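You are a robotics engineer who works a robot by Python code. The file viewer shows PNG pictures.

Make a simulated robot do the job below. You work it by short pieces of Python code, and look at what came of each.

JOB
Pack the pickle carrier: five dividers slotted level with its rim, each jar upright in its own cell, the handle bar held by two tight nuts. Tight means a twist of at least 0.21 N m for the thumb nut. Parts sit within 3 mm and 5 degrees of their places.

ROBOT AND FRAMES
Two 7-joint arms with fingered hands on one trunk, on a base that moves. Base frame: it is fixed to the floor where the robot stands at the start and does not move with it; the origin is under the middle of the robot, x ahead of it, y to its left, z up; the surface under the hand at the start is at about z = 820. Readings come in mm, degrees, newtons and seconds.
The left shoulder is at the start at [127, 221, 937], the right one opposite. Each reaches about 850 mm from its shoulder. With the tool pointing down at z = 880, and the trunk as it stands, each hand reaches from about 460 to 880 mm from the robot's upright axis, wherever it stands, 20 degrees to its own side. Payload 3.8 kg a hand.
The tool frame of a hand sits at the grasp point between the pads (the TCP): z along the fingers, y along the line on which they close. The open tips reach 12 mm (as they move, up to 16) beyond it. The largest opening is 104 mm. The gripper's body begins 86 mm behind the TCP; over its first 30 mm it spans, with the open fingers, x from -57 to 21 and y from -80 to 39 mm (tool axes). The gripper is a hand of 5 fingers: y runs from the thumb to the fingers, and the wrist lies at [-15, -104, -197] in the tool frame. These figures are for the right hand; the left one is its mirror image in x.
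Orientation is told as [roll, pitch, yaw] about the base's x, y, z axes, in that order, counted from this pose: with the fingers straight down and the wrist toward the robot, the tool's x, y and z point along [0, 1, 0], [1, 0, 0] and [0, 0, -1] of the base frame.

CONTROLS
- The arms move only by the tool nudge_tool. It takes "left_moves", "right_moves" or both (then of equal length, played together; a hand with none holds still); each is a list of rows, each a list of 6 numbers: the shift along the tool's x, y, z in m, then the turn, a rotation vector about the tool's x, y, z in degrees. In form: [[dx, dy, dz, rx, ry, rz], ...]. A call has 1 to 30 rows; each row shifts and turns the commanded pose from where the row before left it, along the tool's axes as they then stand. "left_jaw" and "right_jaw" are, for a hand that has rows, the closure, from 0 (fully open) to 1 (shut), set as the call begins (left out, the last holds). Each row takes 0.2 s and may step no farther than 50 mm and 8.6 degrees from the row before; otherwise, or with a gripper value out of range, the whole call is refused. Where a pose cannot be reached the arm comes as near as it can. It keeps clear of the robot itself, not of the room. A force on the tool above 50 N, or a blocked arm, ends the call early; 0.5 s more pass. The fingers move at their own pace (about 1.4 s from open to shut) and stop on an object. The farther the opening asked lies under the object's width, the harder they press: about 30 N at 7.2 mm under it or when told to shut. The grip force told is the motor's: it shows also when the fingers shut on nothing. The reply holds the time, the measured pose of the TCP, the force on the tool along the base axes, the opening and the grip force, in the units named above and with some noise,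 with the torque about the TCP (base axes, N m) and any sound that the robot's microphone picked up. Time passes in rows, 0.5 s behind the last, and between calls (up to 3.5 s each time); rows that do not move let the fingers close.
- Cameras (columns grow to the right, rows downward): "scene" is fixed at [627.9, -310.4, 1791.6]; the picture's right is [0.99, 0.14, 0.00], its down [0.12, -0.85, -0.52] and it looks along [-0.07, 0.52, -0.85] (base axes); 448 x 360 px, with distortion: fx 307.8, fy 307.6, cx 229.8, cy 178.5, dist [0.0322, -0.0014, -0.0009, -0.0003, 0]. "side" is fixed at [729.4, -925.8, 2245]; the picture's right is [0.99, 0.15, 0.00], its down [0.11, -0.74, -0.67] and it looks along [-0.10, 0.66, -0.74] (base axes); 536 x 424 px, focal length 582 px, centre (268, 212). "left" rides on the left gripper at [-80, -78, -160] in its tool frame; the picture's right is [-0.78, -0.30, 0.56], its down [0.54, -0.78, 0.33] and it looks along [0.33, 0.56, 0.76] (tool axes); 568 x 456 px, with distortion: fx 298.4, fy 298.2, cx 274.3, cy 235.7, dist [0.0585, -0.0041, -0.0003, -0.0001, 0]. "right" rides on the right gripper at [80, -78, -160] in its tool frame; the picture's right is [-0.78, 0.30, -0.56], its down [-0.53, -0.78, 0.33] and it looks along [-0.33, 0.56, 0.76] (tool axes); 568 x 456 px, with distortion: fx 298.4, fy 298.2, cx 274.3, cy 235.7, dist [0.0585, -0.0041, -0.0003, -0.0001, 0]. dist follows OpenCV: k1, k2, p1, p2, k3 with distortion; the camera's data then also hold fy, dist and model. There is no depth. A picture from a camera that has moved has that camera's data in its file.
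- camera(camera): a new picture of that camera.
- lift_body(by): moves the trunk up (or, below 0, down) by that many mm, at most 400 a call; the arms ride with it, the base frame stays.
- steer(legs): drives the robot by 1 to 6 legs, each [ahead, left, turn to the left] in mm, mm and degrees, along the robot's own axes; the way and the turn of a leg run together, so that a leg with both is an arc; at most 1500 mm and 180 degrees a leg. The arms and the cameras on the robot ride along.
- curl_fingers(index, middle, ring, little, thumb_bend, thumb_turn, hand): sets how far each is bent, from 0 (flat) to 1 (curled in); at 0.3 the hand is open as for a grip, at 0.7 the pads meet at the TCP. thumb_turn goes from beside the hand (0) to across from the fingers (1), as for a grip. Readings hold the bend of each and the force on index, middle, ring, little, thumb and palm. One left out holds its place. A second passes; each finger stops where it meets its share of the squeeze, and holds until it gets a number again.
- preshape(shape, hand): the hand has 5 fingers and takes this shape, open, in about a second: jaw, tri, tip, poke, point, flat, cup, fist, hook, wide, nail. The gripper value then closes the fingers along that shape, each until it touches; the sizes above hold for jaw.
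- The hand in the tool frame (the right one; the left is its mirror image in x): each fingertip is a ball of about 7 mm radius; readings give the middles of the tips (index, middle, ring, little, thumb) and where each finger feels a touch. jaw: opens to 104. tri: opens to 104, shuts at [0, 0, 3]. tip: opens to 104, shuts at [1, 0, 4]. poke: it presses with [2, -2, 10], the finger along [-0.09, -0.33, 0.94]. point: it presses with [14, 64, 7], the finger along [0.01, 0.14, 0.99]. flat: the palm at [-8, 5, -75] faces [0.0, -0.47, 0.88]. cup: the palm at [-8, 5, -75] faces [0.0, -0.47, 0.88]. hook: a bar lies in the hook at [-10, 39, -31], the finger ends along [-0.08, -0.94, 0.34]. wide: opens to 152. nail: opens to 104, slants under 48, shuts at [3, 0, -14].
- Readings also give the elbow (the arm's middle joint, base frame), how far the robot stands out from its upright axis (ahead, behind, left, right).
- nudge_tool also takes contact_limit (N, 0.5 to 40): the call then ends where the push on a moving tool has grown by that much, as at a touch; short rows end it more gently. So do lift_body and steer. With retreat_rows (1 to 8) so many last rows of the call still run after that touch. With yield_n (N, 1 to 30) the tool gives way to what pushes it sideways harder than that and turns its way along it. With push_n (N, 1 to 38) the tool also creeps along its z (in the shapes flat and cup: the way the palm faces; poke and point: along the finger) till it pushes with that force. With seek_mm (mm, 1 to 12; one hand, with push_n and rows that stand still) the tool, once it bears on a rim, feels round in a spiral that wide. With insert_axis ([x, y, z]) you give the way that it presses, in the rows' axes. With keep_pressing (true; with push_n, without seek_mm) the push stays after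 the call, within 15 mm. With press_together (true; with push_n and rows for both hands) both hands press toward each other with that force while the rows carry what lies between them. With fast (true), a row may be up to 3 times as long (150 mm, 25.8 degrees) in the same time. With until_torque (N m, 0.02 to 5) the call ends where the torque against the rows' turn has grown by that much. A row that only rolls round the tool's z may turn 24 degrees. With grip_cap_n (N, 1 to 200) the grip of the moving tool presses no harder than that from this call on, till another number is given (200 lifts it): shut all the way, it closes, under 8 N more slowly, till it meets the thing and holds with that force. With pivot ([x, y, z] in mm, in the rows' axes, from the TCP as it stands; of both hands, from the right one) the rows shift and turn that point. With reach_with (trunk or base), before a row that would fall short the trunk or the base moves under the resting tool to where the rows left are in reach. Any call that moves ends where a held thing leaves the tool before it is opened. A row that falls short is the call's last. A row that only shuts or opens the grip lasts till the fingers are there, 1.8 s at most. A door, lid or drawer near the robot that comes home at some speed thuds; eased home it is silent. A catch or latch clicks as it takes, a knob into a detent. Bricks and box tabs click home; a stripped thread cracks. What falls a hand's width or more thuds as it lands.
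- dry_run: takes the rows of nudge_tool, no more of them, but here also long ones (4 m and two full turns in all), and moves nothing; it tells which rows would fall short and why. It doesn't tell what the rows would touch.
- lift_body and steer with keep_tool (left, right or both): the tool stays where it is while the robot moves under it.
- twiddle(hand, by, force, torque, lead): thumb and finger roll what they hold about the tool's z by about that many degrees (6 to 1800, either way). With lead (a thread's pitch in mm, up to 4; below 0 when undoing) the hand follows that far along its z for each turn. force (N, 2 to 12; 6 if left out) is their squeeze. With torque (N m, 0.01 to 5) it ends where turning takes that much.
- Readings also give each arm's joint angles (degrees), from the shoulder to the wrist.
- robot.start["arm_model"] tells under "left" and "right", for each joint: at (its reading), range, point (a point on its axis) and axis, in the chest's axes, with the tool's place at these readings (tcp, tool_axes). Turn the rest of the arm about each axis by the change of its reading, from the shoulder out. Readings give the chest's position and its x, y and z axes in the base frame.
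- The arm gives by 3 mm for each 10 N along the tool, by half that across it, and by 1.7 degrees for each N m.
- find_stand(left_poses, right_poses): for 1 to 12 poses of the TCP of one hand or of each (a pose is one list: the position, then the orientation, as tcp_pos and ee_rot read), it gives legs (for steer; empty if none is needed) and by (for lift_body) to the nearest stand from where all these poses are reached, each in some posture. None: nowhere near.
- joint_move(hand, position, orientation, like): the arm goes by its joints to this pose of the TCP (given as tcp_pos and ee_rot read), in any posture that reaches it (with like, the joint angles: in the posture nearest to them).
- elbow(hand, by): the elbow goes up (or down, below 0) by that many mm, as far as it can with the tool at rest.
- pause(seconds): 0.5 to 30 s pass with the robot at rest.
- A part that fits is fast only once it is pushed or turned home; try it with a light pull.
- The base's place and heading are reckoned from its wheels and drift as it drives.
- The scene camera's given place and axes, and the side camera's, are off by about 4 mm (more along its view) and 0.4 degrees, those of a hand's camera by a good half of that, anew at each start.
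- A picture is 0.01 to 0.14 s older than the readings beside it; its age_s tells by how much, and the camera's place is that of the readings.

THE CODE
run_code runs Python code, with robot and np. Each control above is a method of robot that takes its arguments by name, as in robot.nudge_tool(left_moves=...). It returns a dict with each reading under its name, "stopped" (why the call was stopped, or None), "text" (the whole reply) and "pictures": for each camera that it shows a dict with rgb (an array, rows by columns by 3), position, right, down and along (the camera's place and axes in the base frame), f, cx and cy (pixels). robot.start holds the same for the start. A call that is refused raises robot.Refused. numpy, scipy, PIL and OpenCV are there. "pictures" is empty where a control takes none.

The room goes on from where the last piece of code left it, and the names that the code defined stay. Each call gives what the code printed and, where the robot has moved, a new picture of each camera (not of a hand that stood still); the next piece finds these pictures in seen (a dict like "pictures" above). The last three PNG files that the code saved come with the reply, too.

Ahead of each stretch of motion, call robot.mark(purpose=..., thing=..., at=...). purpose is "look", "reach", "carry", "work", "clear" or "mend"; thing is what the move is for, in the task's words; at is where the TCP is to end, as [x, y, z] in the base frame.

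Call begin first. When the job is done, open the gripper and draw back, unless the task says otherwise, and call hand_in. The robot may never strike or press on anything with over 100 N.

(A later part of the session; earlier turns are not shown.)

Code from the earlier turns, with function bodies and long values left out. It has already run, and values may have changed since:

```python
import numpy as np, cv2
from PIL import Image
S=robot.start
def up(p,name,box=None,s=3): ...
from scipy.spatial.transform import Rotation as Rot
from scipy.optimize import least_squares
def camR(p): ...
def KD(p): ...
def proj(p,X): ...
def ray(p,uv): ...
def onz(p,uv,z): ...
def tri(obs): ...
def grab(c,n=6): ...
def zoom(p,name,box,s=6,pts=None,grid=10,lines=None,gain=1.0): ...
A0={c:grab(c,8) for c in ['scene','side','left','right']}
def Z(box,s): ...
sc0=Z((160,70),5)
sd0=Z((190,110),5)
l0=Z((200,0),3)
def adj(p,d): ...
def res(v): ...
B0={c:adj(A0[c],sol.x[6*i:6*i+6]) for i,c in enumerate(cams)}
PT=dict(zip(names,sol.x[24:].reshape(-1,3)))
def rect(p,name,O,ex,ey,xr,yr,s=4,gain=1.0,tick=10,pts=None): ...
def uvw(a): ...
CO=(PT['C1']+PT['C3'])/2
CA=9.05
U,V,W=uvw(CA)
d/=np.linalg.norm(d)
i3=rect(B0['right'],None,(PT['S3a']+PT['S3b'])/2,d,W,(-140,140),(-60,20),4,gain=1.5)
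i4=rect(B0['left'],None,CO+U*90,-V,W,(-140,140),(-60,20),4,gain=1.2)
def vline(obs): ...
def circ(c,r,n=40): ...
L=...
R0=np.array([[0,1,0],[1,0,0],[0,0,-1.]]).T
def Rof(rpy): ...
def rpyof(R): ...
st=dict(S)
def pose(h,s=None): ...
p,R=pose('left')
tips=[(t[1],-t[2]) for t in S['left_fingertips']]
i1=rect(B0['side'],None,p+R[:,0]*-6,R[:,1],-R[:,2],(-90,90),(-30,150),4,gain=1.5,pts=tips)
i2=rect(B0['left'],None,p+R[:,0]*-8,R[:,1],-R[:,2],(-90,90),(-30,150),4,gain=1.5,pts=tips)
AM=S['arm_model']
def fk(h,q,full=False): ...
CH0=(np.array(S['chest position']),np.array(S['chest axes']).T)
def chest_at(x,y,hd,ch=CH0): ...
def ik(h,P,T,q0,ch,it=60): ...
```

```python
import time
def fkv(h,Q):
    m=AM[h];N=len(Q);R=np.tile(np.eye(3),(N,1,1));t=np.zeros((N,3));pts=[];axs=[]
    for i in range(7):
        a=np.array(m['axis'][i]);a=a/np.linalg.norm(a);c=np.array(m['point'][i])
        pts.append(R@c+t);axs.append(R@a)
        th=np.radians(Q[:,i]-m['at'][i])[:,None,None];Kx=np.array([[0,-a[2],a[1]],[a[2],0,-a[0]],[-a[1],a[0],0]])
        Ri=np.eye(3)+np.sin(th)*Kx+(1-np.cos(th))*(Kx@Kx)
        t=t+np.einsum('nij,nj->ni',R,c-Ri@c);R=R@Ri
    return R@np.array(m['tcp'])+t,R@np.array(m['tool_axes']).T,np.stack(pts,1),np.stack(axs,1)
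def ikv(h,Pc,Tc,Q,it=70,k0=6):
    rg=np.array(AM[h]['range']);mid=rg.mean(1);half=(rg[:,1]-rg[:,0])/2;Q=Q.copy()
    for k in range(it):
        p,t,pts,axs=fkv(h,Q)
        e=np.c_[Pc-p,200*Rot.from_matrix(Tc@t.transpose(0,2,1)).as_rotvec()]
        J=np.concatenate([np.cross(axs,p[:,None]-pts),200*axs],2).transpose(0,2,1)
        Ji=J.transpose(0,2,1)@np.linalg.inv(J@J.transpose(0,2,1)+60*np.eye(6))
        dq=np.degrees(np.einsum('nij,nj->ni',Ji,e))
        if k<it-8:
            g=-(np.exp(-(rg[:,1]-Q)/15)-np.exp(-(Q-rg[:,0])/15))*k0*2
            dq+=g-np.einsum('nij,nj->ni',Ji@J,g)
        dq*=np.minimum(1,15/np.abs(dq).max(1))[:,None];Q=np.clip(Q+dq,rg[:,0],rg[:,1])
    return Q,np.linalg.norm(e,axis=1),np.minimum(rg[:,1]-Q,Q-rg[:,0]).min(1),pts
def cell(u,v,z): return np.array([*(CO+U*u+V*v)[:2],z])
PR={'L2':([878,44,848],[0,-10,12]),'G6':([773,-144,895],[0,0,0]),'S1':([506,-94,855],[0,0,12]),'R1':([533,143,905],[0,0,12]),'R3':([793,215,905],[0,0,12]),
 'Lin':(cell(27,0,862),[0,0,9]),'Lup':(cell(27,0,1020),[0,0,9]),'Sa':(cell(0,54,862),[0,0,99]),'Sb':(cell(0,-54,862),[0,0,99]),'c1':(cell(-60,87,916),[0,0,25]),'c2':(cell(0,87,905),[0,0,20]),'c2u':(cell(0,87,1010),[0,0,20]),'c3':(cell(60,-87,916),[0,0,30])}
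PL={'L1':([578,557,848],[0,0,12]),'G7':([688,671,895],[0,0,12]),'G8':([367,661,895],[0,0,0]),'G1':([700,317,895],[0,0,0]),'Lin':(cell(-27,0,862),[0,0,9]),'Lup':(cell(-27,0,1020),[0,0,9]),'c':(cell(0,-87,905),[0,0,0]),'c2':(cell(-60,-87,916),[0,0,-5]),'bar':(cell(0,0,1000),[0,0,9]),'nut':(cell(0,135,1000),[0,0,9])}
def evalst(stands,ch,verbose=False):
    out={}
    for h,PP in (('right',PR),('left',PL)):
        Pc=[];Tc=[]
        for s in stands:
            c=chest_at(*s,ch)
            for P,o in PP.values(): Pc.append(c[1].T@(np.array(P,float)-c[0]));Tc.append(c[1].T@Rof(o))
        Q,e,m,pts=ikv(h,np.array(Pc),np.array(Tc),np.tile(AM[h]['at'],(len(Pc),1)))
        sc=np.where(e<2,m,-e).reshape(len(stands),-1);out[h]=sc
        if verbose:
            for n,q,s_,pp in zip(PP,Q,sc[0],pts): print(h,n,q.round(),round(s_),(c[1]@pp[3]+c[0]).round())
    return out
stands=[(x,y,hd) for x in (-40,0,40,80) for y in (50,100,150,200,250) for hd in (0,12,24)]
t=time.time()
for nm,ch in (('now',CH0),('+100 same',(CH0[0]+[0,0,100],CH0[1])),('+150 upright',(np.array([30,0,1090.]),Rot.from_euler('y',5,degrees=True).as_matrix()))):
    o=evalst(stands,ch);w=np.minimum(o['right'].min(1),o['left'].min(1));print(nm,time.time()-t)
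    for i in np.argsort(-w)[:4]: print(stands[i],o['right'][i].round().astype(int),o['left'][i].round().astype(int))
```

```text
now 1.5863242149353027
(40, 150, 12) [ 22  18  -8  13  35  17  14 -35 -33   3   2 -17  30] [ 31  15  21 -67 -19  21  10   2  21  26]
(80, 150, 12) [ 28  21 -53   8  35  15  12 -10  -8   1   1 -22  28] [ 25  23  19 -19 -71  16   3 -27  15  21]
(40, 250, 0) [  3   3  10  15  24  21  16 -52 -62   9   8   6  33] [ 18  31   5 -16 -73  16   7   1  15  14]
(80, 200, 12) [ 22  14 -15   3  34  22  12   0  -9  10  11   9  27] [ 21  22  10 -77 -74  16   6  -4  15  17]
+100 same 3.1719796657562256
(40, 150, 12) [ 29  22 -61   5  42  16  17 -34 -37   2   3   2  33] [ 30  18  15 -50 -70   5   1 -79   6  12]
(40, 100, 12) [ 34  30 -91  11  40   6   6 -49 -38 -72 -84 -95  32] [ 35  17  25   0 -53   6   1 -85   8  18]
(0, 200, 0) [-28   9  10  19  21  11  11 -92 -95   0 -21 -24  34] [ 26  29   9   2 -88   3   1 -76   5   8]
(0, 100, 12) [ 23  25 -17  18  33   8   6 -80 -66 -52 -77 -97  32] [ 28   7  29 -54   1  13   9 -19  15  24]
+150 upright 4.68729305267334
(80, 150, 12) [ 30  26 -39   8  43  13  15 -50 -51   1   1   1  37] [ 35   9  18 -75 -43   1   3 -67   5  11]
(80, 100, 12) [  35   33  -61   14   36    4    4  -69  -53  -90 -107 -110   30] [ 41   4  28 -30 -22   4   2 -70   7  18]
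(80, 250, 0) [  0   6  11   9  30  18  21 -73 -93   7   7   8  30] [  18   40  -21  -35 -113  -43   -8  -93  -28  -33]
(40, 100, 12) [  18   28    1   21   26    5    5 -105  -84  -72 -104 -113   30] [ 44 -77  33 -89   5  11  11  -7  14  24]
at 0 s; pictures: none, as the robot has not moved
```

```python
rng=np.random.default_rng(0)
def seeds(h,n):
    rg=np.array(AM[h]['range']);Q=rng.uniform(rg[:,0]*.8,rg[:,1]*.8,(n,7));Q[:,3]=rng.uniform(40,120,n);return Q
def allsol(h,P,o,c,n=60,show=4):
    Pc=c[1].T@(np.array(P,float)-c[0]);Tc=c[1].T@(Rof(o) if np.ndim(o)==1 else o)
    Q,e,m,pts=ikv(h,np.tile(Pc,(n,1)),np.tile(Tc,(n,1,1)),seeds(h,n),it=120)
    out=[]
    for i in np.argsort(-np.where(e<2,m,-e)):
        if e[i]<2 and all(np.abs(Q[i]-x[0]).max()>40 for x in out): out.append((Q[i],m[i],c[1]@pts[i,3]+c[0]))
    for q,mm,el in out[:show]: print('   ',q.round().astype(int),round(mm),el.round().astype(int))
    return out
c=chest_at(60,170,12)
for h,PP in (('right',PR),('left',PL)):
    for n,(P,o) in PP.items():
        print(h,n);allsol(h,P,o,c,show=3)
```

```text
right L2
    [115  49 -75  76  65 -62  29] 53 [ 480 -175  944]
    [ 92  38 -35  76  43 -77  18] 38 [ 492 -133  865]
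    [ 124   50  -90   76 -109   57 -148] 24 [ 475 -178  972]
right G6
    [-18 107  58  89  87 -71  26] 40 [ 370 -269 1006]
    [116  74 -66  89  74 -82  24] 33 [ 391 -266  951]
    [  -9  109   47   89  -90   68 -154] 18 [ 366 -267 1021]
right S1
right R1
    [  -6  125   67  135  -84   78 -103] 9 [ 380 -218 1094]
    [ -5 125  66 135  96 -78  77] 9 [ 380 -218 1094]
    [ 139   57  -78  135  -94   96 -103] 9 [ 438 -212 1018]
right R3
    [ 132   29  -88   74 -105   78 -133] 37 [ 506  -79 1018]
    [128  28 -83  74  71 -81  46] 34 [ 510  -77 1005]
right Lin
    [143  -3 -91  97  82 -93 102] 20 [ 470   78 1075]
    [144  -3 -91  97 -97  92 -78] 20 [ 468   77 1079]
right Lup
    [156  -5 -81  77 -87 101 -94] 14 [ 425   79 1132]
    [ 156   -6  -81   77   92 -102   86] 13 [ 426   79 1131]
right Sa
    [124   3 -79  90  98 -64   2] 26 [509  53 991]
    [ 158    0 -112   90  -32   38  161] 11 [ 438   54 1130]
right Sb
    [121  23 -76 109 101 -66   1] 35 [519 -51 977]
    [ 158   21 -112  109  -41   40  162] 10 [ 455  -54 1122]
right c1
    [150 -17 -82  85 -93  91 -88] 6 [ 419  136 1098]
    [150 -17 -81  85  87 -91  92] 6 [ 420  136 1097]
right c2
    [147 -17 -86  78 -96  90 -91] 6 [ 429  139 1082]
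    [146 -17 -85  78  83 -90  89] 6 [ 430  139 1080]
right c2u
    [ 156  -20  -79   62  -90   96 -103] 3 [ 394  144 1117]
    [156 -20 -78  62  90 -96  77] 3 [ 394  144 1115]
right c3
    [ 139   21  -82  109  -98   86 -107] 29 [ 496  -41 1059]
    [139  21 -82 109  82 -87  73] 28 [ 498  -41 1056]
left L1
    [  -5  115   40  117  -94   61 -132] 27 [ 171  682 1046]
    [ 110   72  -66  117 -108   81 -136] 27 [199 699 939]
    [ -4 115  40 117  86 -60  48] 27 [ 171  681 1048]
left G7
    [122  55 -74  73  76 -77  17] 38 [278 668 969]
    [ 97  41 -27  73  48 -94   8] 21 [324 635 891]
    [-29 127  60  73  99 -61  18] 20 [ 257  658 1043]
left G8
    [111 120 -58 127 111 -75   0] 17 [-37 646 959]
    [-24  66  90 127  98 -93   4] 17 [ 14 671 877]
    [ 76 140 -41 127 -45  52 164] 7 [ -52  579 1085]
left G1
    [ 131   26  -86   87 -104   78 -128] 37 [ 375  565 1017]
    [129  26 -83  87  74 -80  51] 35 [ 378  565 1010]
left Lin
left Lup
    [  23  122   57  126  -62   84 -123] 18 [ 111  645 1112]
    [ 22 122  58 126 118 -85  57] 18 [ 112  646 1111]
    [ 150   60  -66  126  -76  107 -114] 8 [ 216  674 1044]
left c
    [  -6  129   70  137  -80   72 -107] 7 [ 207  640 1108]
    [ 138   52  -75  137  -91   92 -106] 7 [ 274  657 1024]
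    [ -8 129  72 137  99 -72  73] 7 [ 209  641 1105]
left c2
    [   6  125   69  144  -69   70 -111] 0 [ 160  645 1114]
    [ 140   54  -67  144  -82   93 -105] 0 [ 258  664 1028]
    [  6 125  69 144 111 -70  69] 0 [ 160  645 1113]
left bar
    [  16  122   58  126  -67   82 -122] 18 [ 130  650 1108]
    [ 16 122  58 126 113 -82  58] 18 [ 131  650 1107]
    [ 146   61  -69  126  -81  103 -116] 12 [ 222  676 1034]
left nut
    [  45  106   25  123  -72   88 -145] 21 [  74  683 1030]
    [ 51 111  17 123 112 -83  34] 21 [  58  671 1048]
    [ 16  99  57 123 103 -95  38] 20 [ 104  696 1001]
at 0 s; pictures: none, as the robot has not moved
```

```python
def rowto(p,R,P,T):
    return [*(R.T@(np.array(P,float)-p)/1000),*np.degrees(Rot.from_matrix(R.T@T).as_rotvec())]
def dry(h,P,o):
    p,R=pose(h);return robot.dry_run(**{h+'_moves':[[float(x) for x in rowto(p,R,P,Rof(o))]]})
for P,o in (([878,44,848],[0,-10,12]),([800,-221,1300],[0,0,0]),([850,-221,1200],[0,0,0]),([700,-221,1500],[0,0,0]),([380,-221,880],[0,0,0]),([900,-221,1000],[0,0,0])):
    r=dry('right',P,o);print(P,r['text']);print()
print(r.keys())
```

```text
[878, 44, 848] right hand would fall short: row 1 (row 1: the arm is stretched; short by 69.0 mm and 3.0 degrees; no clear posture reaches the last pose from here; it does with the base 100.0 mm ahead and 0.0 to the left; with reach_with the robot looks for a place from which the rows are in reach)
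right fingertips at the last pose, as now bent (base frame): [[933.0, 61.0, 856.0], [938.0, 45.0, 856.0], [941.0, 28.0, 860.0], [939.0, 12.0, 878.0], [822.0, 31.0, 837.0]]

[800, -221, 1300] right hand would fall short: row 1 (row 1: the arm is stretched; short by 241.0 mm and 0.0 degrees; no clear posture reaches the last pose from here; it does with the base 200.0 mm ahead and 0.0 to the left and the trunk moved by 150.0; with reach_with the robot looks for a place from which the rows are in reach)
right fingertips at the last pose, as now bent (base frame): [[858.0, -216.0, 1298.0], [859.0, -233.0, 1297.0], [859.0, -250.0, 1301.0], [857.0, -265.0, 1320.0], [741.0, -222.0, 1299.0]]

[850, -221, 1200] right hand would fall short: row 1 (row 1: the arm is stretched; short by 215.0 mm and 0.0 degrees; no clear posture reaches the last pose from here; it does with the base 200.0 mm ahead and 0.0 to the left and the trunk moved by 150.0; with reach_with the robot looks for a place from which the rows are in reach)
right fingertips at the last pose, as now bent (base frame): [[908.0, -216.0, 1198.0], [909.0, -233.0, 1197.0], [909.0, -250.0, 1201.0], [907.0, -265.0, 1220.0], [791.0, -222.0, 1199.0]]

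[700, -221, 1500] right hand would fall short: row 1 (row 1: joint 1 at its end (1 is at the shoulder); short by 344.0 mm and 0.0 degrees; no clear posture reaches the last pose from here; it does with the base 200.0 mm ahead and 0.0 to the left and the trunk moved by 300.0; with reach_with the robot looks for a place from which the rows are in reach)
right fingertips at the last pose, as now bent (base frame): [[757.0, -216.0, 1498.0], [758.0, -233.0, 1497.0], [758.0, -250.0, 1501.0], [756.0, -265.0, 1520.0], [640.0, -222.0, 1499.0]]

[380, -221, 880] right hand would fall short: row 1 (row 1: joint 4 at its end (1 is at the shoulder); short by 67.0 mm and 0.0 degrees; the last pose is in reach with the trunk moved by 200.0 mm; with reach_with the robot looks for a place from which the rows are in reach)
right fingertips at the last pose, as now bent (base frame): [[438.0, -216.0, 878.0], [439.0, -233.0, 877.0], [439.0, -250.0, 881.0], [437.0, -265.0, 900.0], [321.0, -222.0, 878.0]]

[900, -221, 1000] right hand would fall short: row 1 (row 1: the arm is stretched; short by 148.0 mm and 0.0 degrees; no clear posture reaches the last pose from here; it does with the base 200.0 mm ahead and 0.0 to the left; with reach_with the robot looks for a place from which the rows are in reach)
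right fingertips at the last pose, as now bent (base frame): [[958.0, -216.0, 998.0], [959.0, -233.0, 997.0], [959.0, -250.0, 1001.0], [957.0, -265.0, 1020.0], [841.0, -222.0, 999.0]]

dict_keys(['stopped', 'text', 'right hand would fall short', 'right fingertips at the last pose, as now bent (base frame)', 'pictures'])
at 0 s; pictures: scene, side
```

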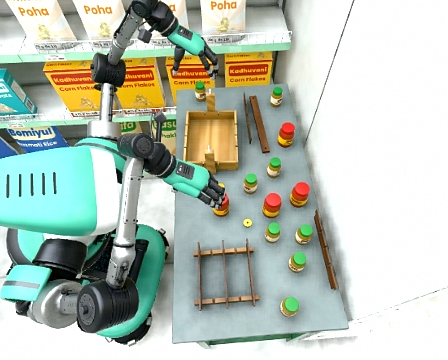

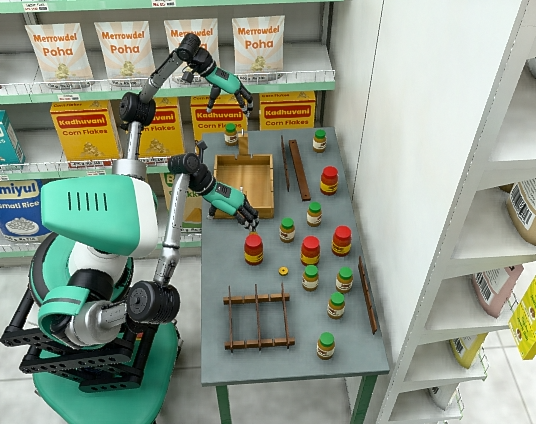

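```python
import re
t=time.time()
for z in (1150,1300,1450):
    out=[]
    for x in range(480,800,20):
        tx=dry('right',[x,-206,z],[0,0,0])['text']
        m=re.search(r'in reach with the trunk moved by ([-\d.]+)',tx)
        out.append((x,m.group(1) if m else ('base' if 'with the base' in tx else ('ok' if 'fall short' not in tx else 'post'))))
        if out[-1][1]=='base' or time.time()-t>100: break
    print(z,out,time.time()-t)
```

```text
1150 [(480, 'ok'), (500, 'ok'), (520, 'ok'), (540, 'ok'), (560, 'ok'), (580, 'ok'), (600, 'ok'), (620, 'ok'), (640, 'ok'), (660, 'ok'), (680, 'ok'), (700, 'ok'), (720, '50.0'), (740, '150.0'), (760, 'base')] 4.313324213027954
1300 [(480, '50.0'), (500, '50.0'), (520, '100.0'), (540, '100.0'), (560, '100.0'), (580, '150.0'), (600, '150.0'), (620, '200.0'), (640, '250.0'), (660, '150.0'), (680, '200.0'), (700, '300.0'), (720, '400.0'), (740, 'base')] 10.004849195480347
1450 [(480, '200.0'), (500, '250.0'), (520, '250.0'), (540, '300.0'), (560, '300.0'), (580, '350.0'), (600, '350.0'), (620, '400.0'), (640, '350.0'), (660, '400.0'), (680, 'base')] 15.437251567840576
at 0 s; pictures: scene, side
```

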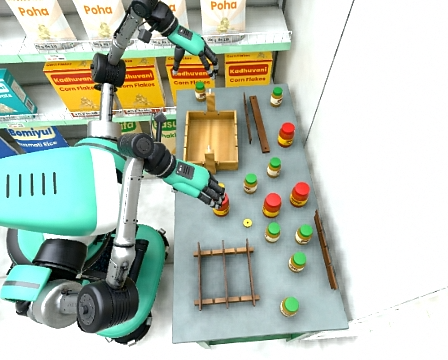

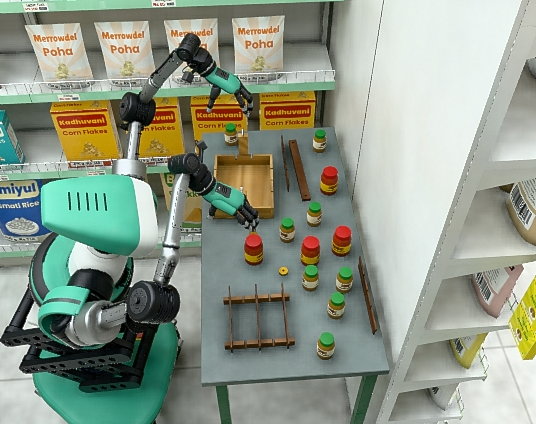

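```python
def chL(L):
    R=Rot.from_euler('y',24.5*(1-L/450),degrees=True).as_matrix()
    return (np.array([127-.31*L,0,936+L])-R@[39.6,0,0],R)
SEED={'right':[[130,30,-80,90,80,-80,50],[80,60,-40,90,80,-70,20]],'left':[[0,115,50,110,90,-70,40],[80,60,-40,90,80,-70,20],[130,30,-80,90,80,-80,50]]}
def evalst(stands,ch):
    out={}
    for h,PP in (('right',PR),('left',PL)):
        Pc=[];Tc=[]
        for s in stands:
            c=chest_at(*s,ch)
            for P,o in PP.values(): Pc.append(c[1].T@(np.array(P,float)-c[0]));Tc.append(c[1].T@Rof(o))
        best=None
        for sd in SEED[h]:
            Q,e,m,pts=ikv(h,np.array(Pc),np.array(Tc),np.tile(np.array(sd,float),(len(Pc),1)),it=50)
            m=np.minimum(m,Q[:,3]-25)
            sc=np.where(e<2,m,-e).reshape(len(stands),-1);best=sc if best is None else np.maximum(best,sc)
        out[h]=best
    return out
stands=[(x,y,hd) for x in (-40,0,40,80,120) for y in (100,150,200,250) for hd in (0,12,24,36)]
print(list(PR),list(PL))
for L in (0,100,200,280,350):
    o=evalst(stands,chL(L));w=np.minimum(o['right'].min(1),o['left'].min(1));print(L)
    for i in np.argsort(-w)[:4]: print(stands[i],o['right'][i].round().astype(int),o['left'][i].round().astype(int))
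# shelf on the left
zoom(A0['scene'],'a.png',(0,0,320,200),4,grid=20);zoom(A0['side'],'b.png',(0,0,360,280),4,grid=20)
```

```text
['L2', 'G6', 'S1', 'R1', 'R3', 'Lin', 'Lup', 'Sa', 'Sb', 'c1', 'c2', 'c2u', 'c3'] ['L1', 'G7', 'G8', 'G1', 'Lin', 'Lup', 'c', 'c2', 'bar', 'nut']
0
(0, 250, 12) [25 35 16 14 37 24 15 41 33 24 24 19 30] [34 39 11 27  7 13 23 15 15 25]
(0, 200, 12) [27 38 10 16 31 25 16 32 40 15 14 11 30] [36 32 18 35  5 16 19 11 16 27]
(0, 200, 24) [42 35  9  8 34 21 12 43 28 21 22 16 25] [40  4 23  9 15 19 30 20 21 22]
(40, 200, 24) [54 38  4  1 31 20 10 37 21 20 21 15 21] [38 29 18 20  7 17 22 13 19 24]
100
(0, 250, 12) [10 32 16 12 33 30 24 42 36 25 24 24 29] [40 35  9 26  7 18 21 11 20 16]
(0, 200, 12) [12 40 10 14 26 27 25 32 43 16 15 14 37] [43 27 16 34  5 16 17  7 19 19]
(0, 150, 12) [10 45  6 18 16 18 16 21 42  6  4  2 39] [47 13 25 40  5 17 15  4 19 24]
(0, 200, 24) [33 49  7  5 46 27 21 45 31 29 29 25 25] [50 -7 23  7 16 26 28 17 29 29]
200
(40, 250, 12) [10 38 15  9 38 31 30 41 36 22 23 23 27] [40 39  8 29  7  7 17  6 11  7]
(40, 200, 12) [11 44 10 12 31 25 26 31 44 13 13 13 35] [43 30 15 37  5  5 14  2 10 11]
(40, 150, 12) [ 9 49  6 16 22 17 16 20 41  4  2  2 40] [47 18 24 43  5  6 12  0 10 16]
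(40, 250, 24) [32 48 12 -2 54 28 26 38 25 28 31 30 16] [53 14 15  5 16 16 27 15 21 17]
280
(80, 250, 24) [30 50 15  2 54 28 26 42 29 28 31 31 18] [54 16 18 10 18 10 27 14 16 13]
(80, 250, 12) [ 5 40 19 10 39 31 31 38 39 21 21 21 28] [43 39 11 31 10  1 18  7  6  3]
(80, 150, 12) [ 4 50 10 18 23 14 15 17 39  2  0  1 38] [50 18 27 45  9  0 13  1  6 12]
(80, 200, 12) [ 7 46 14 13 33 25 25 28 47 12 11 11 36] [46 31 19 38  9 -3 14  3  5  7]
350
(120, 250, 24) [26 50 21  6 54 29 27 48 35 26 28 28 23] [56 13 24 12 23  7 28 17 14 12]
(120, 250, 12) [-8 39 24 14 38 30 30 35 45 20 19 19 31] [47 37 17 31 16 -8 21 10  5  3]
(120, 200, 24) [28 56 16  9 49 30 28 39 42 21 21 22 30] [ 56 -14  31  19  22   7  26  14  13  16]
(120, 200, 12) [-5 45 20 17 31 22 23 25 45 11  9 10 39] [ 51  28  24  39  15 -18  18   7   4   7]
at 0 s; pictures: a.png, b.png
```

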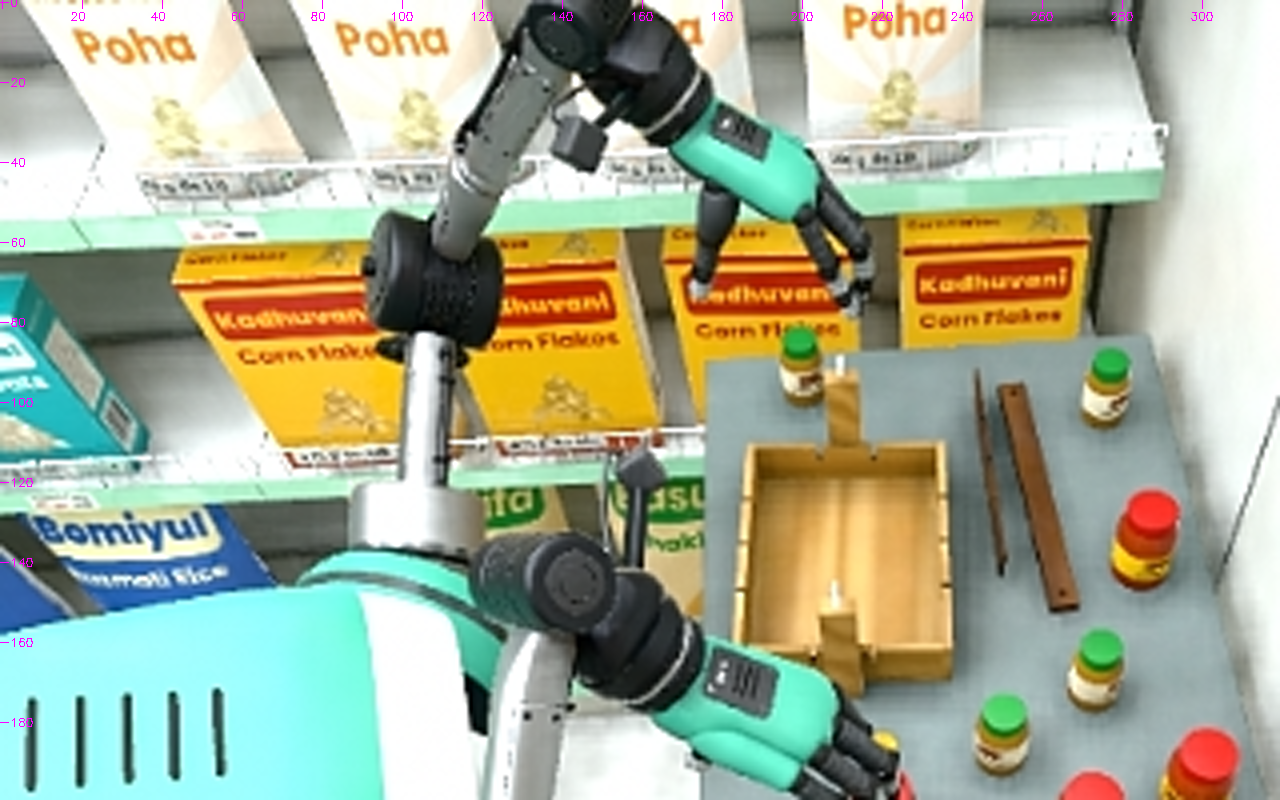

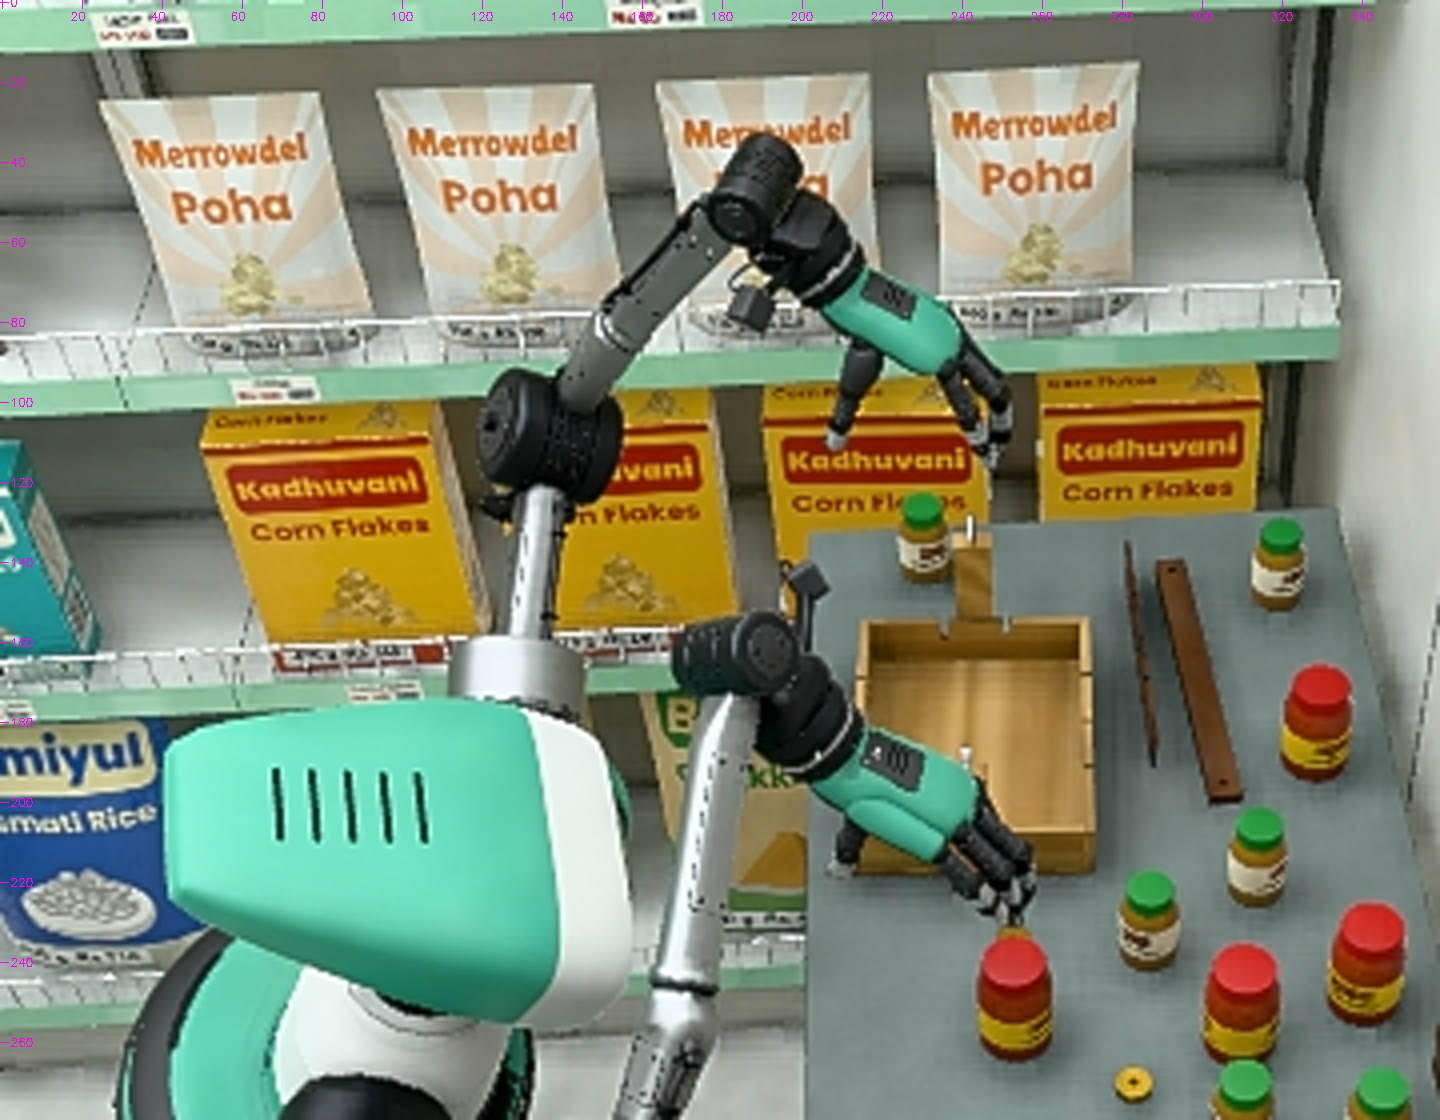

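```python
N_,T_,_=uvw(12.3)
a=Z((0,0),4)
for nm,(s1,s2) in dict(end_bot=(a(1161,198),a(1338,357)),end_wire=(a(1168,124),a(1340,281)),tag=(a(203,218),a(232,382)),box=(a(172,283),a(201,449)),box2=(a(1091,240),a(1262,402))).items():
    X,r=tri([(B0['scene'],s1),(B0['side'],s2)]);print(nm,X,r,'n,t',X@N_,X@T_)
# plane through the strip's lower edge as seen from each camera
zoom(A0['left'],'a.png',(80,300,300,456),5)
```

```text
end_bot [721.36 853.93 956.36] [ 0.    0.19 -0.   -0.17] n,t 886.7162980991296 680.6536835918081
end_wire [ 715.78  867.89 1028.98] [ 0.09  0.32 -0.08 -0.31] n,t 884.2370074636177 695.4822085165556
tag [-315.41  749.9   895.6 ] [ 0.01  0.29 -0.01 -0.27] n,t -148.42033891089432 799.8747746773537
box [-306.26  650.18  893.07] [-0.01 -0.11  0.01  0.1 ] n,t -160.725124168209 700.4993076401926
box2 [654.9  859.38 894.04] [-0.03  0.15  0.03 -0.14] n,t 822.9445771540761 700.1347253302505
at 0 s; pictures: a.png
```

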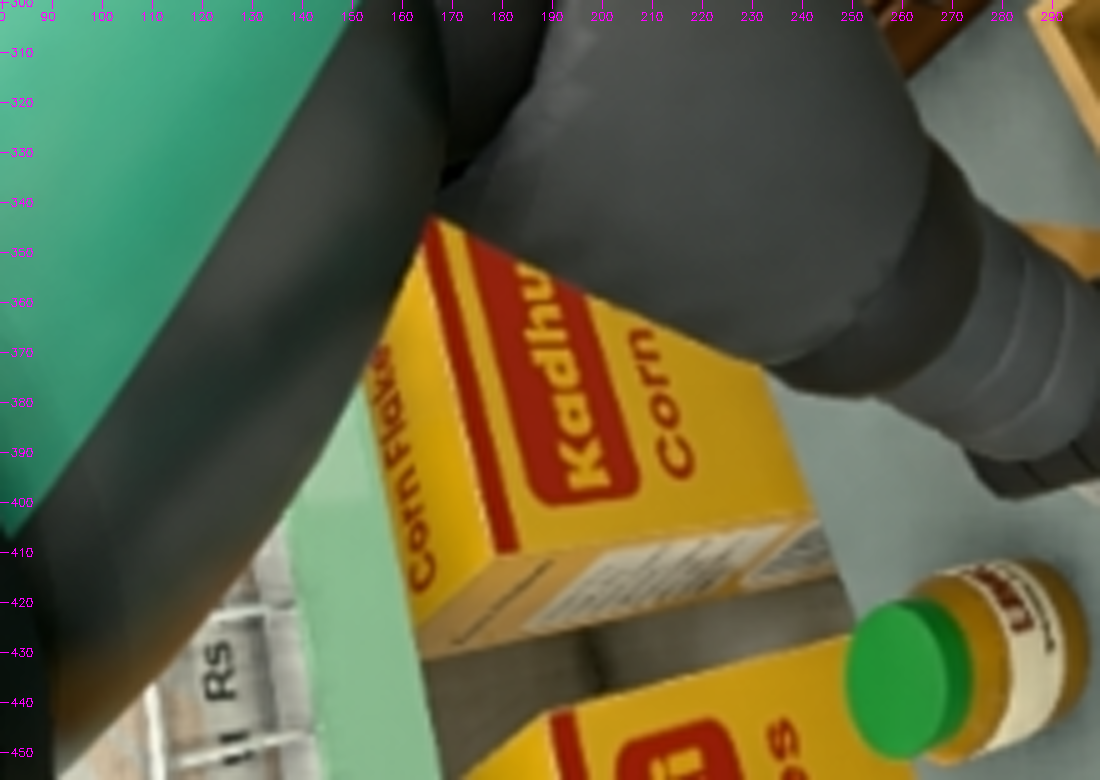

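```python
# shelf strip's lower edge: line along N_, from left + scene + side
def linefit(obs):
    def r(x):
        O=T_*x[0]+W*x[1];out=[]
        for p,uv in obs:
            d=ray(p,uv)[0];n=np.cross(d,N_);n/=np.linalg.norm(n);out.append(n@(O-p['position']))
        return out
    s=least_squares(r,[680,950]);return s.x,s.fun
b=Z((80,300),5)
print(linefit([(B0['left'],b(420,660)),(B0['left'],b(439,770)),(B0['left'],b(362,390)),(B0['scene'],a(1161,198)),(B0['side'],a(1338,357))]))
def elbow_worst(sh,wr):
    d=np.linalg.norm(wr-sh,axis=-1);ax=(wr-sh)/d[...,None];a_=(293**2-334**2+d*d)/(2*d);r=np.sqrt(np.maximum(293**2-a_**2,0))
    return sh@T_+a_*(ax@T_)+r*np.sqrt(1-(ax@T_)**2)
def ev(stands,ch,items):
    out={}
    for h in ('right','left'):
        its=[(n,P,o) for n,(hh,P,os) in items.items() if h[0] in hh for o in os]
        if not its: continue
        Pc=[];Tc=[];ew=[]
        for s in stands:
            c=chest_at(*s,ch);sh=c[0]+c[1]@[39.6,221,0]
            for n,P,o in its:
                T=Rof(o);P=np.array(P,float);Pc.append(c[1].T@(P-c[0]));Tc.append(c[1].T@T)
                ew.append(elbow_worst(sh,P+T@[15,-104,-197]) if h=='left' else 0)
        best=None
        for sd in SEED[h][:2]:
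            Q,e,m,pts=ikv(h,np.array(Pc),np.array(Tc),np.tile(np.array(sd,float),(len(Pc),1)),it=40)
            m=np.minimum(np.minimum(m,Q[:,3]-25),(625-np.array(ew))/2)
            sc=np.where(e<2,m,-e-20).reshape(len(stands),-1);best=sc if best is None else np.maximum(best,sc)
        for j,(n,P,o) in enumerate(its): out[n]=np.maximum(out.get(n,-999),best[:,j])
    return out
Y=lambda *ys:[[0,0,y] for y in ys]
I1={'L2':('r',[878,44,848],[[0,-10,12]]),'S1':('r',[506,-94,855],Y(12)),'S1u':('r',[506,-94,960],Y(12)),'Lin':('r',cell(-27,0,862),Y(9)),'Lup':('r',cell(-27,0,1020),Y(9)),'Sa':('r',cell(0,54,862),Y(99)),'Sb':('r',cell(0,-54,862),Y(99)),
 'L1':('l',[578,557,848],Y(12)),'Linl':('l',cell(27,0,862),Y(9)),'Lupl':('l',cell(27,0,960),Y(9))}
I2={'G6':('r',[773,-144,895],Y(0)),'R1':('r',[533,143,905],Y(0,30)),'c1':('r',cell(-60,87,916),Y(25,50)),'c2':('r',cell(0,87,905),Y(9,35)),'c2u':('r',cell(0,87,1000),Y(9,35)),'c3':('r',cell(60,-87,916),Y(30,60)),
 'G7':('l',[688,671,895],Y(12,35)),'G8':('l',[367,661,895],Y(0,30,60)),'c':('l',cell(0,-87,905),Y(9,-15)),'c4':('l',cell(-60,-87,916),Y(-5,-30)),'bar':('l',[628,551,826],Y(15)),'baron':('l',cell(0,0,980),Y(9))}
stands=[(x,y,hd) for x in (-30,10,50,90,130) for y in (50,100,150,200) for hd in (12,22,32,42)]
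print(list(I1),list(I2));t=time.time()
for L in (0,120,240):
    o1=ev(stands,chL(L),I1);o2=ev(stands,chL(L),I2)
    M1=np.array([o1[k] for k in I1]).T;M2=np.array([o2[k] for k in I2]).T
    print(L,time.time()-t)
    for nm,M in (('1',M1),('2',M2),('both',np.c_[M1,M2])):
        for i in np.argsort(-M.min(1))[:3]: print(nm,stands[i],M[i].round().astype(int))
```

```text
(array([676.13, 959.66]), array([-0.57,  0.05,  0.52,  0.7 , -0.7 ]))
['L2', 'S1', 'S1u', 'Lin', 'Lup', 'Sa', 'Sb', 'L1', 'Linl', 'Lupl'] ['G6', 'R1', 'c1', 'c2', 'c2u', 'c3', 'G7', 'G8', 'c', 'c4', 'bar', 'baron']
0 3.842522144317627
1 (-30, 150, 32) [38  8 20 18  9 45 33 25 14 24]
1 (-30, 150, 22) [27  8 20 21 12 38 43 13  8 17]
1 (-30, 150, 12) [ 5 11 20 19 15 20 41  8  5 14]
2 (50, 100, 22) [31 11 13 11  7 37 19  5 17 10 32 21]
2 (90, 100, 22) [31  7 10  8  5 33 31 12 10  4 26 18]
2 (130, 50, 32) [24  4 10  9  6 29 23 33 12  7 36 21]
both (10, 150, 12) [ 31   4  17  17  13  22  42   3   2  10  37  18  12   8   5  40  30 -14  16   7  16   8]
both (-30, 150, 12) [  5  11  20  19  15  20  41   8   5  14  36  26  14   9   4  41   7 -20  21  13  24  11]
both (10, 150, 22) [ 44   2  15  20  11  38  36   5   3  11  34  11  25  23  20  36   7 -24  23  14  21   9]
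120 7.076289892196655
1 (-30, 150, 22) [ 7  9 12 28 23 37 48 24 13 15]
1 (-30, 150, 32) [26  6 10 25 20 54 37 34 21 24]
1 (-30, 200, 32) [25  5 11 24 19 43 30 21  9 12]
2 (50, 100, 22) [49  9 14 11 10 38  5  8 16  7 43 17]
2 (10, 150, 12) [ 47  18  13   9   8  46  21 -13  15   3  24   3]
2 (50, 150, 22) [ 52   3  23  21  21  29  22 -15  14   3  23   2]
both (10, 150, 12) [ 13   5   9  17  17  21  42   8   4   6  47  18  13   9   8  46  21 -13  15   3  24   3]
both (10, 150, 22) [ 33   1   5  26  22  38  40  14   7  10  53  10  26  23  22  36 -29 -21  23  11  34   6]
both (50, 200, 12) [ 36   2   6  22  22  32  34 -17 -12 -10  54   6  20  18  18  31  13 -27   9 -29  -2 -12]
240 10.780620336532593
1 (10, 200, 32) [20 14  5 27 25 50 35 33 16 12]
1 (10, 150, 32) [20  9  3 28 26 48 43 28 29 25]
1 (50, 200, 22) [26  9  4 27 27 44 37  4  1 -2]
2 (90, 100, 22) [48 12 11  8  8 41 -5 15 16  7 47 12]
2 (90, 150, 22) [51  5 20 18 18 31 18 -9 15  5 35  2]
2 (50, 150, 12) [ 47  20  12   7   7  45  18 -10  15   4  34   1]
both (50, 150, 12) [ -5  10   4  16  16  19  40  15   9   6  47  20  12   7   7  45  18 -10  15   4  34   1]
both (50, 200, 12) [ -1  13   8  23  24  29  47  -4  -4  -7  42  15  21  17  17  40  29 -34  16   4  15 -11]
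both (50, 150, 22) [ 25   5 -29  25  26  34  45  24  14  10  56  11  23  20  20  38 -35 -14  22  10  40   5]
at 0 s; pictures: none, as the robot has not moved
```

```python
def upd(r):
    for k,v in r.items():
        if k not in ('pictures','text'): st[k]=v
    return r
def show(h,r=None):
    s=st
    print(h,'pos',s[h+'_tcp_pos'],'rot',s[h+'_ee_rot'],'F',s[h+'_wrist_force'],'M',s[h+'_moment'],'w',s[h+'_grip_width'],'gf',s[h+'_grip_force'],'ff',s[h+'_finger forces'])
    print('   q',s[h+'_joint angles'],'elbow',s[h+'_elbow'],'stopped',s.get('stopped'))
robot.mark(purpose='reach',thing='long divider',at=[578,557,850])
r=upd(robot.preshape(shape='tri',hand='left'));print(r['text'])
```

```text
t: 0.9
left_tcp_pos: [417.1, 420.4, 1158.4]
left_ee_rot: [0.0, -0.1, 0.0]
left_wrist_force: [-1.1, -0.5, 0.2]
left_moment: [-0.02, -0.01, -0.02]
left_grip_width: 102.1
left_grip_force: 0.0
left_shape: tri
left_bend: [0.31, 0.3, 0.92, 0.92, 0.3, 0.97]
left_finger forces: [0.1, 0.1, 0.1, 0.0, 0.0, 0.1]
left_fingertips: [[-7.8, 58.5, 3.5], [9.1, 59.2, 4.1], [25.1, -8.2, -50.1], [36.4, -8.9, -55.8], [-0.4, -58.9, 2.3]]
left_joint angles: [37.7, 119.1, 37.8, 82.3, 115.4, -103.2, 10.5]
left_elbow: [114.9, 467.6, 1095.0]
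right_tcp_pos: [494.2, 52.6, 1100.1]
right_ee_rot: [0.0, 0.1, 0.0]
right_wrist_force: [-0.7, -0.9, 0.1]
right_moment: [0.0, 0.01, -0.01]
right_grip_width: 103.6
right_grip_force: 0.1
right_shape: jaw
right_bend: [0.3, 0.3, 0.3, 0.3, 0.3, 0.97]
right_finger forces: [0.0, 0.0, 0.0, 0.0, 0.1, 0.1]
right_fingertips: [[6.4, 57.4, 2.5], [-11.5, 59.5, 3.9], [-28.5, 58.9, 0.0], [-42.9, 56.3, -19.0], [-0.1, -59.2, 2.8]]
right_joint angles: [148.2, 7.4, -63.4, 79.2, -98.8, 114.9, -110.9]
right_elbow: [361.5, -230.5, 1105.9]
trunk travel left (down, up): [-50.0, 406.0]
robot x, y, heading: [-1.4, -3.6, 0.1]
stands out: [570.0, 316.0, 536.0, 306.0]
chest position: [90.9, -0.6, 952.7]
chest axes: [[0.9097, 0.0, -0.4153], [0.0, 1.0, -0.0001], [0.4153, 0.0001, 0.9097]]
at 1 s; pictures: scene, side
```

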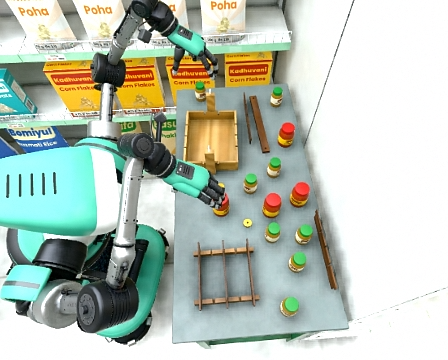

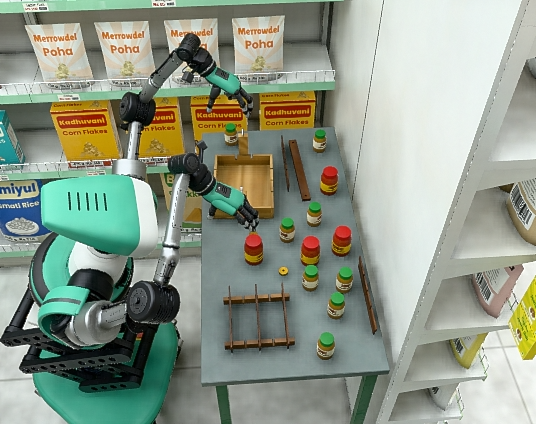

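```python
from scipy.spatial.transform import Slerp
def curve(p0,R0_,wps,blend=40):
    # wps: list of (P,R[,blend]); returns dense positions and rotations
    Ps=[np.array(p0,float)]+[np.array(w[0],float) for w in wps]
    Rs=[R0_]+[(Rof(w[1]) if np.ndim(w[1])==1 else w[1]) for w in wps]
    bl=[0]+[(w[2] if len(w)>2 else blend) for w in wps]
    X=[np.r_[P,Rot.from_matrix(R@R0_.T).as_rotvec()*330] for P,R in zip(Ps,Rs)]
    pts=[X[0]]
    for i in range(1,len(X)-1):
        a=X[i-1]-X[i];b=X[i+1]-X[i];la=np.linalg.norm(a);lb=np.linalg.norm(b)
        ra=min(bl[i],la*(.5 if i>1 else .9));rb=min(bl[i],lb*(.5 if i<len(X)-2 else .9))
        A=X[i]+a/max(la,1e-9)*ra;B=X[i]+b/max(lb,1e-9)*rb
        for t in np.linspace(0,1,15): pts.append((1-t)**2*A+2*t*(1-t)*X[i]+t*t*B)
    pts.append(X[-1]);pts=np.array(pts)
    d=np.diff(pts,axis=0);s=np.r_[0,np.cumsum(np.maximum(np.maximum(np.linalg.norm(d[:,:3],axis=1),np.linalg.norm(d[:,3:],axis=1)),1e-9))]
    def at(u):
        x=np.array([np.interp(u,s,pts[:,k]) for k in range(6)]);return x[:3],Rot.from_rotvec(x[3:]/330).as_matrix()@R0_
    return at,s[-1]
def profile(Ltot,vmax,acc,v0=0,v1=0,n=None):
    for m in ([n] if n else range(1,200)):
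        k=np.arange(m);v=np.minimum(vmax,np.minimum(v0+acc*(k+.7),v1+acc*(m-k-.3)))
        if v.sum()>=Ltot: break
    return np.cumsum(v)/v.sum()*Ltot
def plan(h,wps,vmax=42,acc=14,blend=40,n=None,start=None):
    p,R=start or pose(h);at,Lt=curve(p,R,wps,blend)
    poses=[at(u) for u in profile(Lt,vmax,acc,n=n)];rows=[]
    for P,T in poses: rows.append([float(x) for x in rowto(p,R,P,T)]);p,R=P,T
    return rows,poses
def hand_spheres(h,w,shape='tri'):
    a=w/2+7;L=[]
    def cap(p,q,r1,r2,n=5):
        for t in np.linspace(0,1,n): L.append([*(np.array(p)*(1-t)+np.array(q)*t),r1*(1-t)+r2*t])
    cap([7,a,4],[10,20+.5*a,-32],7,9);cap([10,20+.5*a,-32],[13,27,-78],9,11)
    cap([-10,a,4],[-11,36+.48*a,-30],7,10);cap([-11,36+.48*a,-30],[-11,30,-80],10,12)
    cap([-25,-8,-50],[-28,22,-24],7,9);cap([-28,22,-24],[-30,26,-76],9,11)
    cap([-36,-9,-56],[-42,18,-32],7,9);cap([-42,18,-32],[-47,15,-76],9,11)
    cap([0,-a,3],[0,-.55*a-13,-42],7.5,12);cap([0,-.55*a-13,-42],[0,-28,-75],12,18)
    for x in (2,-17,-36): cap([x,15,-90],[x,-35,-118],22,22,3)
    L+=[[-15,-58,-136,47],[-15,-80,-165,42],[-15,-104,-197,50],[86,-88,-173,27]]
    L=np.array(L,float)
    if h=='left': L[:,0]*=-1
    return L
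TZ=820.5
WORLD={}
def addbox(n,c,yaw,half): WORLD[n]=('box',np.array(c,float),yaw,np.array(half,float))
def addcyl(n,c,r,z0,z1): WORLD[n]=('cyl',np.array(c[:2],float),r,z0,z1)
def addjar(n,c,zb):
    if n[0]=='G': addcyl(n,c,23,zb,zb+58);addcyl(n+'l',c,18.5,zb,zb+77)
    else: addcyl(n,c,28.5,zb,zb+72);addcyl(n+'l',c,24,zb,zb+88)
def deljar(n): WORLD.pop(n,0);WORLD.pop(n+'l',0)
def addcarrier():
    for s in (1,-1):
        addbox('wu%d'%s,cell(95*s,0,847.4),CA,[4,126,27]);addbox('wv%d'%s,cell(0,122*s,847.4),CA,[99,4,27])
        addbox('post%d'%s,cell(0,136*s,892),CA,[16,10,72]);addcyl('stud%d'%s,cell(0,135*s,0),4,960,984)
addcarrier()
for n in PT:
    if n[0] in 'GR': addjar(n,PT[n],TZ)
addbox('table',[597,263,TZ-15],12.3,[250,500,15]);addbox('wall',N_*1010+[0,0,1000],12.3,[100,2000,1000]);addbox('shelf',T_*776+[0,0,1000],12.3,[2000,100,1000])
addbox('bar',[628,551,826.5],15.6,[14,148,6]);addbox('L1',[577.6,557.1,841.5],12.7,[2,126,21]);addbox('L2',[878.3,44.5,841.5],12.3,[2,126,21])
for i in (1,2,3): addbox('S%d'%i,(PT['S%da'%i]+PT['S%db'%i])/2-[0,0,21],12.3,[2,99,21])
def sdist(o,X):
    if o[0]=='box':
        u,v,w=uvw(o[2]);q=np.abs((X-o[1])@np.array([u,v,w]).T)-o[3]
    else: q=np.c_[np.linalg.norm(X[:,:2]-o[1],axis=1)-o[2],np.abs(X[:,2]-(o[3]+o[4])/2)-(o[4]-o[3])/2]
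    return np.linalg.norm(np.maximum(q,0),axis=1)+np.minimum(q.max(1),0)
def chest(): return (np.array(st['chest position'],float),np.array(st['chest axes'],float).T)
OFF=[np.eye(3),np.zeros(3)]   # true = OFF[0]@reading+OFF[1]
def check(h,poses,w,held=None,skip=(),lim=25,q0=None,ch=None,quiet=False):
    Sp=hand_spheres(h,w)
    if held is not None: Sp=np.vstack([Sp,held])
    q=np.array(st[h+'_joint angles'] if q0 is None else q0,float);ch=ch or chest();best={};rg=np.array(AM[h]['range']);mm=(999,0,0);em=0
    for i,(P,T) in enumerate(poses):
        Q,e,m,pts=ikv(h,(ch[1].T@(P-ch[0]))[None],(ch[1].T@T)[None],q[None],it=12,k0=4);q=Q[0];pts=pts[0]@ch[1].T+ch[0];em=max(em,e[0])
        mg=np.minimum(rg[:,1]-q,q-rg[:,0])
        if mg.min()<mm[0]: mm=(round(mg.min()),int(mg.argmin())+1,i)
        arm=np.array([[*pts[3],66]]+[[*(pts[3]*(1-t)+pts[5]*t),38] for t in np.linspace(.2,.9,7)])
        X=np.vstack([Sp[:,:3]@T.T+P,arm[:,:3]])@OFF[0].T+OFF[1];r=np.r_[Sp[:,3],arm[:,3]]
        for n,o in WORLD.items():
            if n in skip: continue
            d=sdist(o,X)-r;j=d.argmin()
            if d[j]<best.get(n,(lim,))[0]: best[n]=(round(float(d[j]),1),i,('arm' if j>=len(Sp) else tuple(int(x) for x in Sp[j,:3])))
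    if not quiet: print(len(poses),'rows; q',q.round(),'elbow',pts[3].round(),'margin',mm,'err',round(em,1),'near',best)
    return best,q
def drytxt(h,rows):
    t=robot.dry_run(**{h+'_moves':rows[:30]})['text'];return t.split('\n')[0]
u1,v1,_=uvw(12.7);c1=(PT['L1a']+PT['L1b'])/2
g=c1+v1*19+[0,0,-10]
rows,ps=plan('left',[(g+[0,0,110],[0,0,12.7],80),(g+[0,0,45],[0,0,12.7])])
check('left',ps+[(g,Rof([0,0,12.7]))],24);print(drytxt('left',rows),g)
```

```text
12 rows; q [ 26.  94.  13.  84.  88. -68.   8.] elbow [155. 511. 965.] margin (13, 6, 0) err 0.0 near {'wu1': (13.4, 11, (0, -22, -30)), 'wv1': (13.4, 11, (0, -22, -30)), 'stud1': (16.8, 11, 'arm'), 'table': (21.0, 11, (-7, 19, 4)), 'bar': (13.2, 11, (10, 19, 4)), 'L1': (9.5, 11, (0, -20, -8))}
every row is in reach [573.45 575.62 852.46]
at 1 s; pictures: scene, side
```

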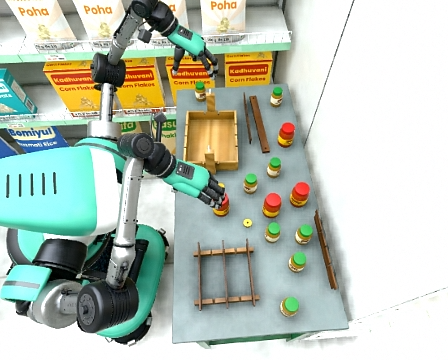

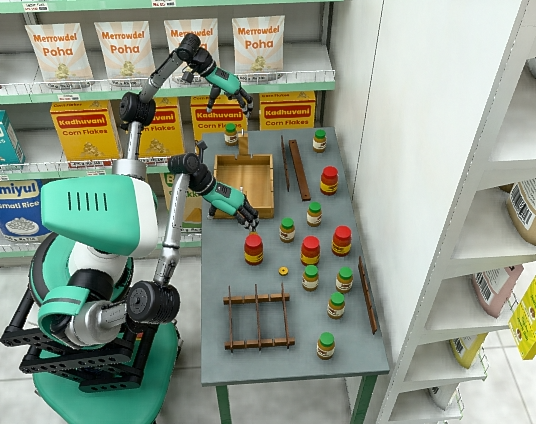

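```python
def run(h,rows,jaw=None,**kw):
    r=None
    for i in range(0,len(rows),30):
        a={h+'_moves':rows[i:i+30],**kw}
        if jaw is not None and i==0: a[h+'_jaw']=float(jaw)
        r=upd(robot.nudge_tool(**a))
        if 'sound' in r['text'] or 'heard' in r['text']: print([l for l in r['text'].split('\n') if 'sound' in l or 'heard' in l])
        if r['stopped']: print('STOPPED',r['stopped']);break
    return r
def go(h,wps,jaw=None,vmax=42,acc=14,blend=40,**kw):
    rows,ps=plan(h,wps,vmax,acc,blend);r=run(h,rows,jaw,**kw);return r
r=go('left',[(g+[0,0,120],[0,0,12.7],80),(g+[0,0,55],[0,0,12.7])],jaw=0.76)
print(r['text'])
```

```text
t: 3.6
left_tcp_pos: [573.6, 576.3, 907.2]
left_ee_rot: [0.0, -0.1, 12.7]
left_wrist_force: [-0.2, -0.1, 0.3]
left_moment: [0.01, -0.03, 0.01]
left_grip_width: 25.3
left_grip_force: 0.0
left_shape: tri
left_bend: [0.6, 0.6, 0.95, 0.96, 0.6, 1.0]
left_finger forces: [0.0, 0.1, 0.1, 0.0, 0.0, 0.0]
left_fingertips: [[-8.5, 19.5, 4.9], [9.5, 19.4, 4.6], [24.4, -7.1, -54.4], [36.6, -8.4, -62.5], [0.7, -19.7, 2.9]]
left_joint angles: [18.3, 101.3, 22.3, 79.6, 94.5, -70.7, 6.5]
left_elbow: [164.3, 504.0, 1000.1]
right_tcp_pos: [493.9, 52.8, 1100.3]
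right_ee_rot: [0.0, 0.2, 0.0]
right_wrist_force: [-0.5, -0.3, -0.3]
right_moment: [-0.01, 0.0, 0.02]
right_grip_width: 103.6
right_grip_force: 0.0
right_shape: jaw
right_bend: [0.3, 0.3, 0.3, 0.3, 0.3, 0.97]
right_finger forces: [0.1, 0.0, 0.0, 0.0, 0.0, 0.0]
right_fingertips: [[6.4, 57.4, 2.5], [-11.5, 59.5, 3.9], [-28.5, 58.9, 0.0], [-42.9, 56.3, -19.0], [-0.1, -59.2, 2.8]]
right_joint angles: [148.2, 7.3, -63.4, 79.2, -98.8, 115.0, -110.9]
right_elbow: [361.5, -230.5, 1105.9]
left joints allow a turn about the tool's z of: [60.0, -130.0]
trunk travel left (down, up): [-50.0, 406.0]
robot x, y, heading: [-1.4, -3.6, 0.1]
stands out: [630.0, 316.0, 643.0, 306.0]
chest position: [91.0, -0.5, 952.7]
chest axes: [[0.9097, -0.0001, -0.4153], [0.0, 1.0, -0.0002], [0.4153, 0.0001, 0.9097]]
at 4 s; pictures: scene, left, side
```

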